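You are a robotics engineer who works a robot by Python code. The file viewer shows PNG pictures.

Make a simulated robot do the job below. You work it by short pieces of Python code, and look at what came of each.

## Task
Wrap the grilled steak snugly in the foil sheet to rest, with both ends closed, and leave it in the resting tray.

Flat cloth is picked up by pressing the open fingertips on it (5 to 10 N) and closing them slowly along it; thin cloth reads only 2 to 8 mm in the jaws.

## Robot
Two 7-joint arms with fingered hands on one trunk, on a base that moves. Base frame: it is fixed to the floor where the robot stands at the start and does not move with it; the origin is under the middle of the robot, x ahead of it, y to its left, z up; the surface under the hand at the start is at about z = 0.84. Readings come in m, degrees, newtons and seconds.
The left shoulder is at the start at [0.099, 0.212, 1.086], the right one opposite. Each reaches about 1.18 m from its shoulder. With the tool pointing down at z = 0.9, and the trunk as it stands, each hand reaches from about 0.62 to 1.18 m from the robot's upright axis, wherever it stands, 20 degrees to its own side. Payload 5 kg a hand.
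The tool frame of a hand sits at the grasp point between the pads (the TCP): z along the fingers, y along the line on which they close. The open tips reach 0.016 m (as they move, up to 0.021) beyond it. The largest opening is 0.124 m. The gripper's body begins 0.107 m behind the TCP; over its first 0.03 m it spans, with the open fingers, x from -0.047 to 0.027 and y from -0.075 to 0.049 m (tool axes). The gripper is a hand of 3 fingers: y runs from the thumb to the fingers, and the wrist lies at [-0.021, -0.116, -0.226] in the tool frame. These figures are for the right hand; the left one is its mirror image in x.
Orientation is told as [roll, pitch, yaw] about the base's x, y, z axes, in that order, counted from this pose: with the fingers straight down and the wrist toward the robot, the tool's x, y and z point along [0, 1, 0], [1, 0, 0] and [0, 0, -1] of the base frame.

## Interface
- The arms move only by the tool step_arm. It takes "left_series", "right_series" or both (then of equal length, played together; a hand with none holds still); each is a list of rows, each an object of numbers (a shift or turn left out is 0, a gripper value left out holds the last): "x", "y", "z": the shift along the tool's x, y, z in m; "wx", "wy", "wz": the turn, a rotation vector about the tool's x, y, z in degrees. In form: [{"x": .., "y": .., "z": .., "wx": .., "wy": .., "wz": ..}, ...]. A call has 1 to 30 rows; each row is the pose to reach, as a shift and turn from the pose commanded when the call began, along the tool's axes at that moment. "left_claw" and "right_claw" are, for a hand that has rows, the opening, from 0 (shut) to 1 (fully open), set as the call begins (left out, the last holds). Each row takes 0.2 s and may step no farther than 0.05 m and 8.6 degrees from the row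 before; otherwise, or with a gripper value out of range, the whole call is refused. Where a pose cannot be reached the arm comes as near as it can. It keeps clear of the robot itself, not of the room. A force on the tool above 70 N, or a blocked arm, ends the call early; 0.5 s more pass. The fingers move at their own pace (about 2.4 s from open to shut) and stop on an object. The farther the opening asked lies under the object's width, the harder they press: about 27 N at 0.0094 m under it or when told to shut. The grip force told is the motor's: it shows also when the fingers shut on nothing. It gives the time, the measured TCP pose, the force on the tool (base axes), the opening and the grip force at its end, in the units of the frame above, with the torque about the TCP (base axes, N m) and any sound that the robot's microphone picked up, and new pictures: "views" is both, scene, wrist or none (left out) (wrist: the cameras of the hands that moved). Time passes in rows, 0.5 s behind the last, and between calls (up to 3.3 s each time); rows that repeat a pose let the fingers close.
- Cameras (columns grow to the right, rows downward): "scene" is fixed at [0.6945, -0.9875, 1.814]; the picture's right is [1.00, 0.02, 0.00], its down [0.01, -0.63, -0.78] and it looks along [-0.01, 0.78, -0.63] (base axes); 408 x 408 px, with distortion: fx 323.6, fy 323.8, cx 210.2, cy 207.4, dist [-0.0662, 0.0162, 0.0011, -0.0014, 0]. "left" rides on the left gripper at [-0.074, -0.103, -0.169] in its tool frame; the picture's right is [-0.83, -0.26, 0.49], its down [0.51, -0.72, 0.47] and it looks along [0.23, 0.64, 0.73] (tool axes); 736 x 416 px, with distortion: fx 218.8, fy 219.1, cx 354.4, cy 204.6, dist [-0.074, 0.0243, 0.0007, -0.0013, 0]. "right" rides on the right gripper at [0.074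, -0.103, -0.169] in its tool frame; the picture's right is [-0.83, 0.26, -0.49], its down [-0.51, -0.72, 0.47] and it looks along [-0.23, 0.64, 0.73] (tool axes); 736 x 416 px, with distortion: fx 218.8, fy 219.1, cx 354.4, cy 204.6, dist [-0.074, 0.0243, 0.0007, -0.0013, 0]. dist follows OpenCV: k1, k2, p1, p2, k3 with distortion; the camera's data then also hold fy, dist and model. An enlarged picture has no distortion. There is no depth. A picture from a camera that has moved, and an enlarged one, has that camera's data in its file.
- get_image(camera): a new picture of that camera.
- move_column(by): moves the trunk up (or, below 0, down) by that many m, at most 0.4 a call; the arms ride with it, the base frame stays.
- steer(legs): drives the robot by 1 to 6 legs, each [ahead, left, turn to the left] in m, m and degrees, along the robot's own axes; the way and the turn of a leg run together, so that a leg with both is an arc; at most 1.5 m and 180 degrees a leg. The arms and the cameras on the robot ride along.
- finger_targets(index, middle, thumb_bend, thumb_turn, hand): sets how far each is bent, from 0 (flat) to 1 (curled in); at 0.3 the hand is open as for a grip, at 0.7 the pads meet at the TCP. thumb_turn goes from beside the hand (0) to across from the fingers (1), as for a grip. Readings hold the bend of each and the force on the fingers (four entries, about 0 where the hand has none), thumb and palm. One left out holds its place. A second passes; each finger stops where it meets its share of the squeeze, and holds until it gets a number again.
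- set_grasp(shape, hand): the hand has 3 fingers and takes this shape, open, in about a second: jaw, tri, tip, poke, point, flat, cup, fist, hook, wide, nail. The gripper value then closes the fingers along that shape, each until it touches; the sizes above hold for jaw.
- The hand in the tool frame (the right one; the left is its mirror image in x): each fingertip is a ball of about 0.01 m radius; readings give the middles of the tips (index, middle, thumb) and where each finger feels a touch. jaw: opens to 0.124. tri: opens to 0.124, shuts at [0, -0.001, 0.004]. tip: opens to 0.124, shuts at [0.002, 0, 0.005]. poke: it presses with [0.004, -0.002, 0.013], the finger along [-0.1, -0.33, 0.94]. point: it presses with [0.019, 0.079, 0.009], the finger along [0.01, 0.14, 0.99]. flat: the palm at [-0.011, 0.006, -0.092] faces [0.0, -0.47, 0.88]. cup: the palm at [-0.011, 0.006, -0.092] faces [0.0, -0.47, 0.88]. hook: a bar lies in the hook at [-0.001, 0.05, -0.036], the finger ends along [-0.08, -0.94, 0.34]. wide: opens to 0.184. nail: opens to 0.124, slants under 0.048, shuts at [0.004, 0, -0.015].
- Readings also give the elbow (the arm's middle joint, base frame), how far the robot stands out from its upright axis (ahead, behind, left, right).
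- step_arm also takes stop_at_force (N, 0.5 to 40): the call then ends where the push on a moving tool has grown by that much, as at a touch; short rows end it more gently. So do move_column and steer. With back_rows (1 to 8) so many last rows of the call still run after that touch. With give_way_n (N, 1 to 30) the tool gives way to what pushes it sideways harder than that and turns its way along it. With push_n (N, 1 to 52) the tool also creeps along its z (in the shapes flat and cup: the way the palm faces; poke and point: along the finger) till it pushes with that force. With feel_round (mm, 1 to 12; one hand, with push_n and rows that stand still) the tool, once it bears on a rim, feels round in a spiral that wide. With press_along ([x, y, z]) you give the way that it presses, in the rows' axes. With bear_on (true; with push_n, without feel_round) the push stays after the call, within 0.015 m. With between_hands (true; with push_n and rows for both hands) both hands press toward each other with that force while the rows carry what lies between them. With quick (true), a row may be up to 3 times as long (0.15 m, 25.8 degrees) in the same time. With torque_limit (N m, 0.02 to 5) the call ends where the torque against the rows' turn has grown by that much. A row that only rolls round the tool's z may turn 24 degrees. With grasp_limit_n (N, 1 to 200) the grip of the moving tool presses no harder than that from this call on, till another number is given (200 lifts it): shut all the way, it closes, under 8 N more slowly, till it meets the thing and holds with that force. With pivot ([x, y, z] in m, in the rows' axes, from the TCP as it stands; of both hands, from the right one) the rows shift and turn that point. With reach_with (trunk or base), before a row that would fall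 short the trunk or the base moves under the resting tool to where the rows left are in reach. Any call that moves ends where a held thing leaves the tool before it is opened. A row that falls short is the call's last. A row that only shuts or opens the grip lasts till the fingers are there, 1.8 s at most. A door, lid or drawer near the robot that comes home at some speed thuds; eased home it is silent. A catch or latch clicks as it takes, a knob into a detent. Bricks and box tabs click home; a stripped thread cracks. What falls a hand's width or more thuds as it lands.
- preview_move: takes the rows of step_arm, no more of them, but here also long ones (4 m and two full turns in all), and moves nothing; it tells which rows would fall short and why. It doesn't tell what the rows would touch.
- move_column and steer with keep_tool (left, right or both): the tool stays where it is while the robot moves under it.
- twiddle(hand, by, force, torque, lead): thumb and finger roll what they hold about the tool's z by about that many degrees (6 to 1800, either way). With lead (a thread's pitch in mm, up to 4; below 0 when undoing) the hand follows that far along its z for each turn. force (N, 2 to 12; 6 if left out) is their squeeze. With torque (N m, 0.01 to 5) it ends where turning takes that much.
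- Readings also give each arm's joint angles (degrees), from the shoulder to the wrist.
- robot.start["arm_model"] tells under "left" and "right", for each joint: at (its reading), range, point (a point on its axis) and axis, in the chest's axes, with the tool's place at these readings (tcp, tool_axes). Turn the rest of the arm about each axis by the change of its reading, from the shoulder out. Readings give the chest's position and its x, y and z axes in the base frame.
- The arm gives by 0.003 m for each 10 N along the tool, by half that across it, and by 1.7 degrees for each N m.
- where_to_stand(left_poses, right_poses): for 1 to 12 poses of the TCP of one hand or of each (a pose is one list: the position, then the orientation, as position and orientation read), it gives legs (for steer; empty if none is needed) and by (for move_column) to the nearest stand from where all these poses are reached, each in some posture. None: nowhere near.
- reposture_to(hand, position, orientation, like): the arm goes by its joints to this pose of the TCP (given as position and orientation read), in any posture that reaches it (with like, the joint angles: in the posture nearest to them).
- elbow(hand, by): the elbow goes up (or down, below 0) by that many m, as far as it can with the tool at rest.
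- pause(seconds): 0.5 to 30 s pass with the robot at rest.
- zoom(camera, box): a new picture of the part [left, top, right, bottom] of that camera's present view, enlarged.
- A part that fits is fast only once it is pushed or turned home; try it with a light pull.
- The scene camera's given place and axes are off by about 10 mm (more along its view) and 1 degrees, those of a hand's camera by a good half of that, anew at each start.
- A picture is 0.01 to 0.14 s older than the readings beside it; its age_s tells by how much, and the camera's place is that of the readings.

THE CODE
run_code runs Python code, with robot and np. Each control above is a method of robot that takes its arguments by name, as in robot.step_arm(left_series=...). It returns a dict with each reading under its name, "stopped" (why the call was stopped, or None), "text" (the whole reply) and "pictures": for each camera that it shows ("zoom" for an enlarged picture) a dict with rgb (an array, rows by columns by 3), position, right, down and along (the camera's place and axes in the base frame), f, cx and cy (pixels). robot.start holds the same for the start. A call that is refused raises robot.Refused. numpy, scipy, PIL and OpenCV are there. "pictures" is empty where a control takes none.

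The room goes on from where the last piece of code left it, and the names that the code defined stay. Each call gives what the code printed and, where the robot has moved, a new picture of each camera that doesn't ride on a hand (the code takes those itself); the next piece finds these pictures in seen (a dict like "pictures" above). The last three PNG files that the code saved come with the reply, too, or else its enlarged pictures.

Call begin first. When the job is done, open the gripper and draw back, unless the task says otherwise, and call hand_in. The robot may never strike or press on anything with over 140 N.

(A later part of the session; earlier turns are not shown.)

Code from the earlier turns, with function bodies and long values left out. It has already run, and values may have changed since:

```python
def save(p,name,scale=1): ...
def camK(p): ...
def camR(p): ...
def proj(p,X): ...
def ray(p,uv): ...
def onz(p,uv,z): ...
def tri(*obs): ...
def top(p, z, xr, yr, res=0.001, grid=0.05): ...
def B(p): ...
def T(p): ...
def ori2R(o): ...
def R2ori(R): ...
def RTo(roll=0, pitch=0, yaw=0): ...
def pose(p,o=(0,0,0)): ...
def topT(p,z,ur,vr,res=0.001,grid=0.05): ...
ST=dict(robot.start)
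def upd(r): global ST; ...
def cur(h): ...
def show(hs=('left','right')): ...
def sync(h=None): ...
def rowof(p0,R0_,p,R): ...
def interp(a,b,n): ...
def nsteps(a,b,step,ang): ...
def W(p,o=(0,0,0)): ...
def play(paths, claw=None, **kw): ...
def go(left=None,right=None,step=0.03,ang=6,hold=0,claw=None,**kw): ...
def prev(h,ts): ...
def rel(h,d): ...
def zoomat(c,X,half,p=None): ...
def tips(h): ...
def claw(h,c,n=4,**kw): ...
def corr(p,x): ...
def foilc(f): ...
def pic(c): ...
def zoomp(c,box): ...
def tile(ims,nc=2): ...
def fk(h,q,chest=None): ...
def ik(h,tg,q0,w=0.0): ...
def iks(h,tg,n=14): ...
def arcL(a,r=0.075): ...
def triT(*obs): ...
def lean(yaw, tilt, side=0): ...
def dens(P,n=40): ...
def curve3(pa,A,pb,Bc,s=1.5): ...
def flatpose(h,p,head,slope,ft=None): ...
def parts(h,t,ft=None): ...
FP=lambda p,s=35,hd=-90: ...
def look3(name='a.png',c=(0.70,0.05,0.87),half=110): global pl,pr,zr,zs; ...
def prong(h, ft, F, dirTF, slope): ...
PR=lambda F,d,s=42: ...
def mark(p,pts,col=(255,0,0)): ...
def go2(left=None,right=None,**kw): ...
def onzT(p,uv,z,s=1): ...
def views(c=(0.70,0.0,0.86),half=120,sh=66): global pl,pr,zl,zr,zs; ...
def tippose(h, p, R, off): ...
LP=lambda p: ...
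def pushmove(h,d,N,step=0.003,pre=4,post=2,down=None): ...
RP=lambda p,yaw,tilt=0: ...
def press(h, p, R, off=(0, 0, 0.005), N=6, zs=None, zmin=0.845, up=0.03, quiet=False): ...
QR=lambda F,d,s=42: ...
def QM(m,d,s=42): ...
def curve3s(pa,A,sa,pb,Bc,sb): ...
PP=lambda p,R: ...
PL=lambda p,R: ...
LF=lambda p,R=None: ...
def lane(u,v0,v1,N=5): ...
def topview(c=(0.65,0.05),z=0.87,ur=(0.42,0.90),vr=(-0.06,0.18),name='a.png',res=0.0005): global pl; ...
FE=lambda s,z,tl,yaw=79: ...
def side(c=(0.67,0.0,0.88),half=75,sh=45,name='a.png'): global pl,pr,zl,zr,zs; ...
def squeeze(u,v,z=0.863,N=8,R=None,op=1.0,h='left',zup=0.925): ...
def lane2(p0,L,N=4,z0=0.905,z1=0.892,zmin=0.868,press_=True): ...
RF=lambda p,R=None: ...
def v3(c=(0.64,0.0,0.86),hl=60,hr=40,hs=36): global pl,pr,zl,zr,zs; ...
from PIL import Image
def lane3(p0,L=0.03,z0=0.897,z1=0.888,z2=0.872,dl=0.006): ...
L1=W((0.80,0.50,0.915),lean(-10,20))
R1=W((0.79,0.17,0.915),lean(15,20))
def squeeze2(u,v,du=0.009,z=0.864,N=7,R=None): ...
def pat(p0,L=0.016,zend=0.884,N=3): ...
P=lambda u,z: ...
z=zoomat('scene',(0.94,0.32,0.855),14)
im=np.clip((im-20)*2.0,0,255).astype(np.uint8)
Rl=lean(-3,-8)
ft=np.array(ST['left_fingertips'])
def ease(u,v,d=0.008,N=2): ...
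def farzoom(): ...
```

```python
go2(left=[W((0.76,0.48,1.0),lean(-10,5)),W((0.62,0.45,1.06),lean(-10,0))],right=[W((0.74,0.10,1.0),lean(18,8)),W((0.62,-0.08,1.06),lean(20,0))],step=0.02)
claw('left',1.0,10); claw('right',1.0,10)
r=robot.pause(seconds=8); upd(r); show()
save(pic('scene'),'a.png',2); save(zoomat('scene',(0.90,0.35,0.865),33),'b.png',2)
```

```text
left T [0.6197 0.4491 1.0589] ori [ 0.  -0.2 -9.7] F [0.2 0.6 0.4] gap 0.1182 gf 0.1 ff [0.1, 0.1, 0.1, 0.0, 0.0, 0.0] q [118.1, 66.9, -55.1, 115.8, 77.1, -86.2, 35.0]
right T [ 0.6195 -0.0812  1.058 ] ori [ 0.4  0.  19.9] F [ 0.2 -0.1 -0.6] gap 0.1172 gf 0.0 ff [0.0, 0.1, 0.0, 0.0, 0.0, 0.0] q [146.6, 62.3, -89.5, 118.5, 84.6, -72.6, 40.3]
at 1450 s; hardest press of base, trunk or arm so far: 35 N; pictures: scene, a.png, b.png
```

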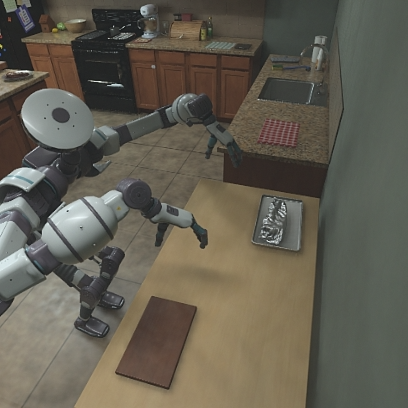

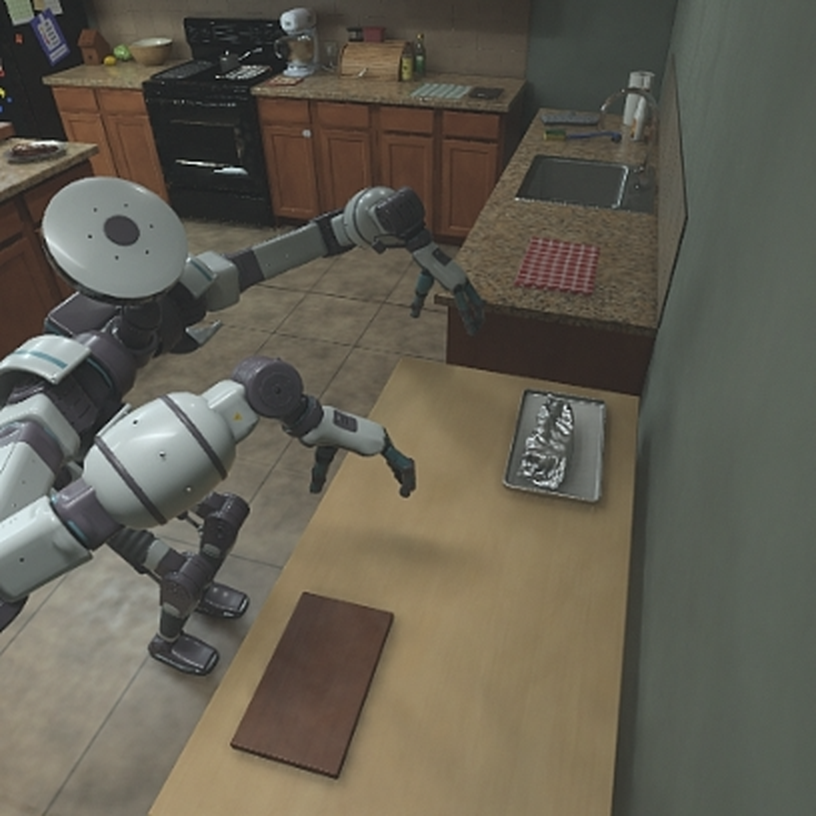

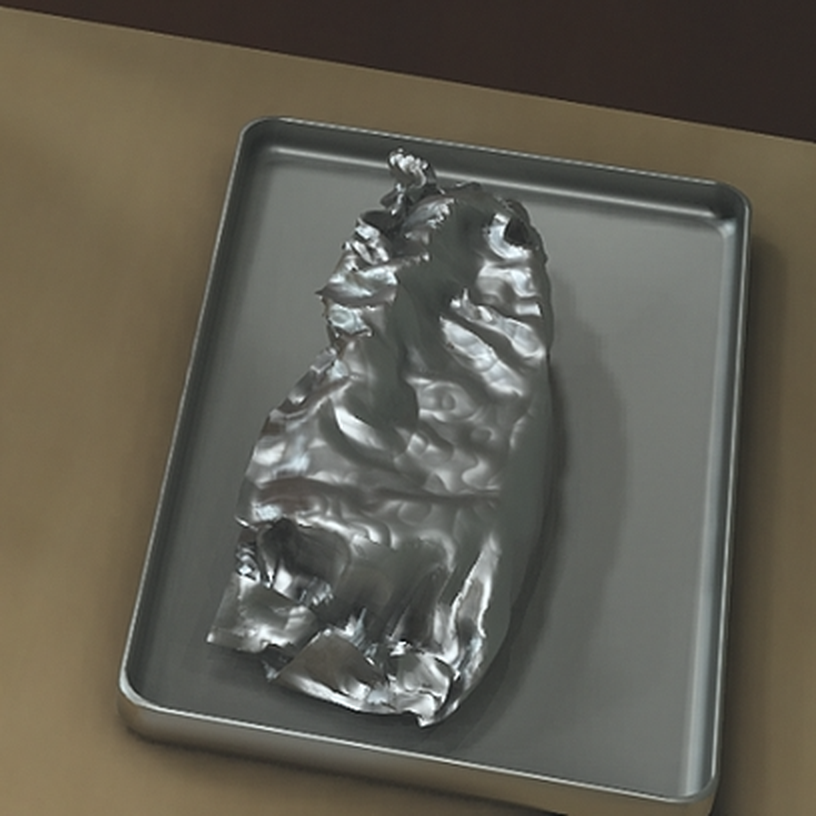

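Request:
hand_in()

```text
Handed in.
```

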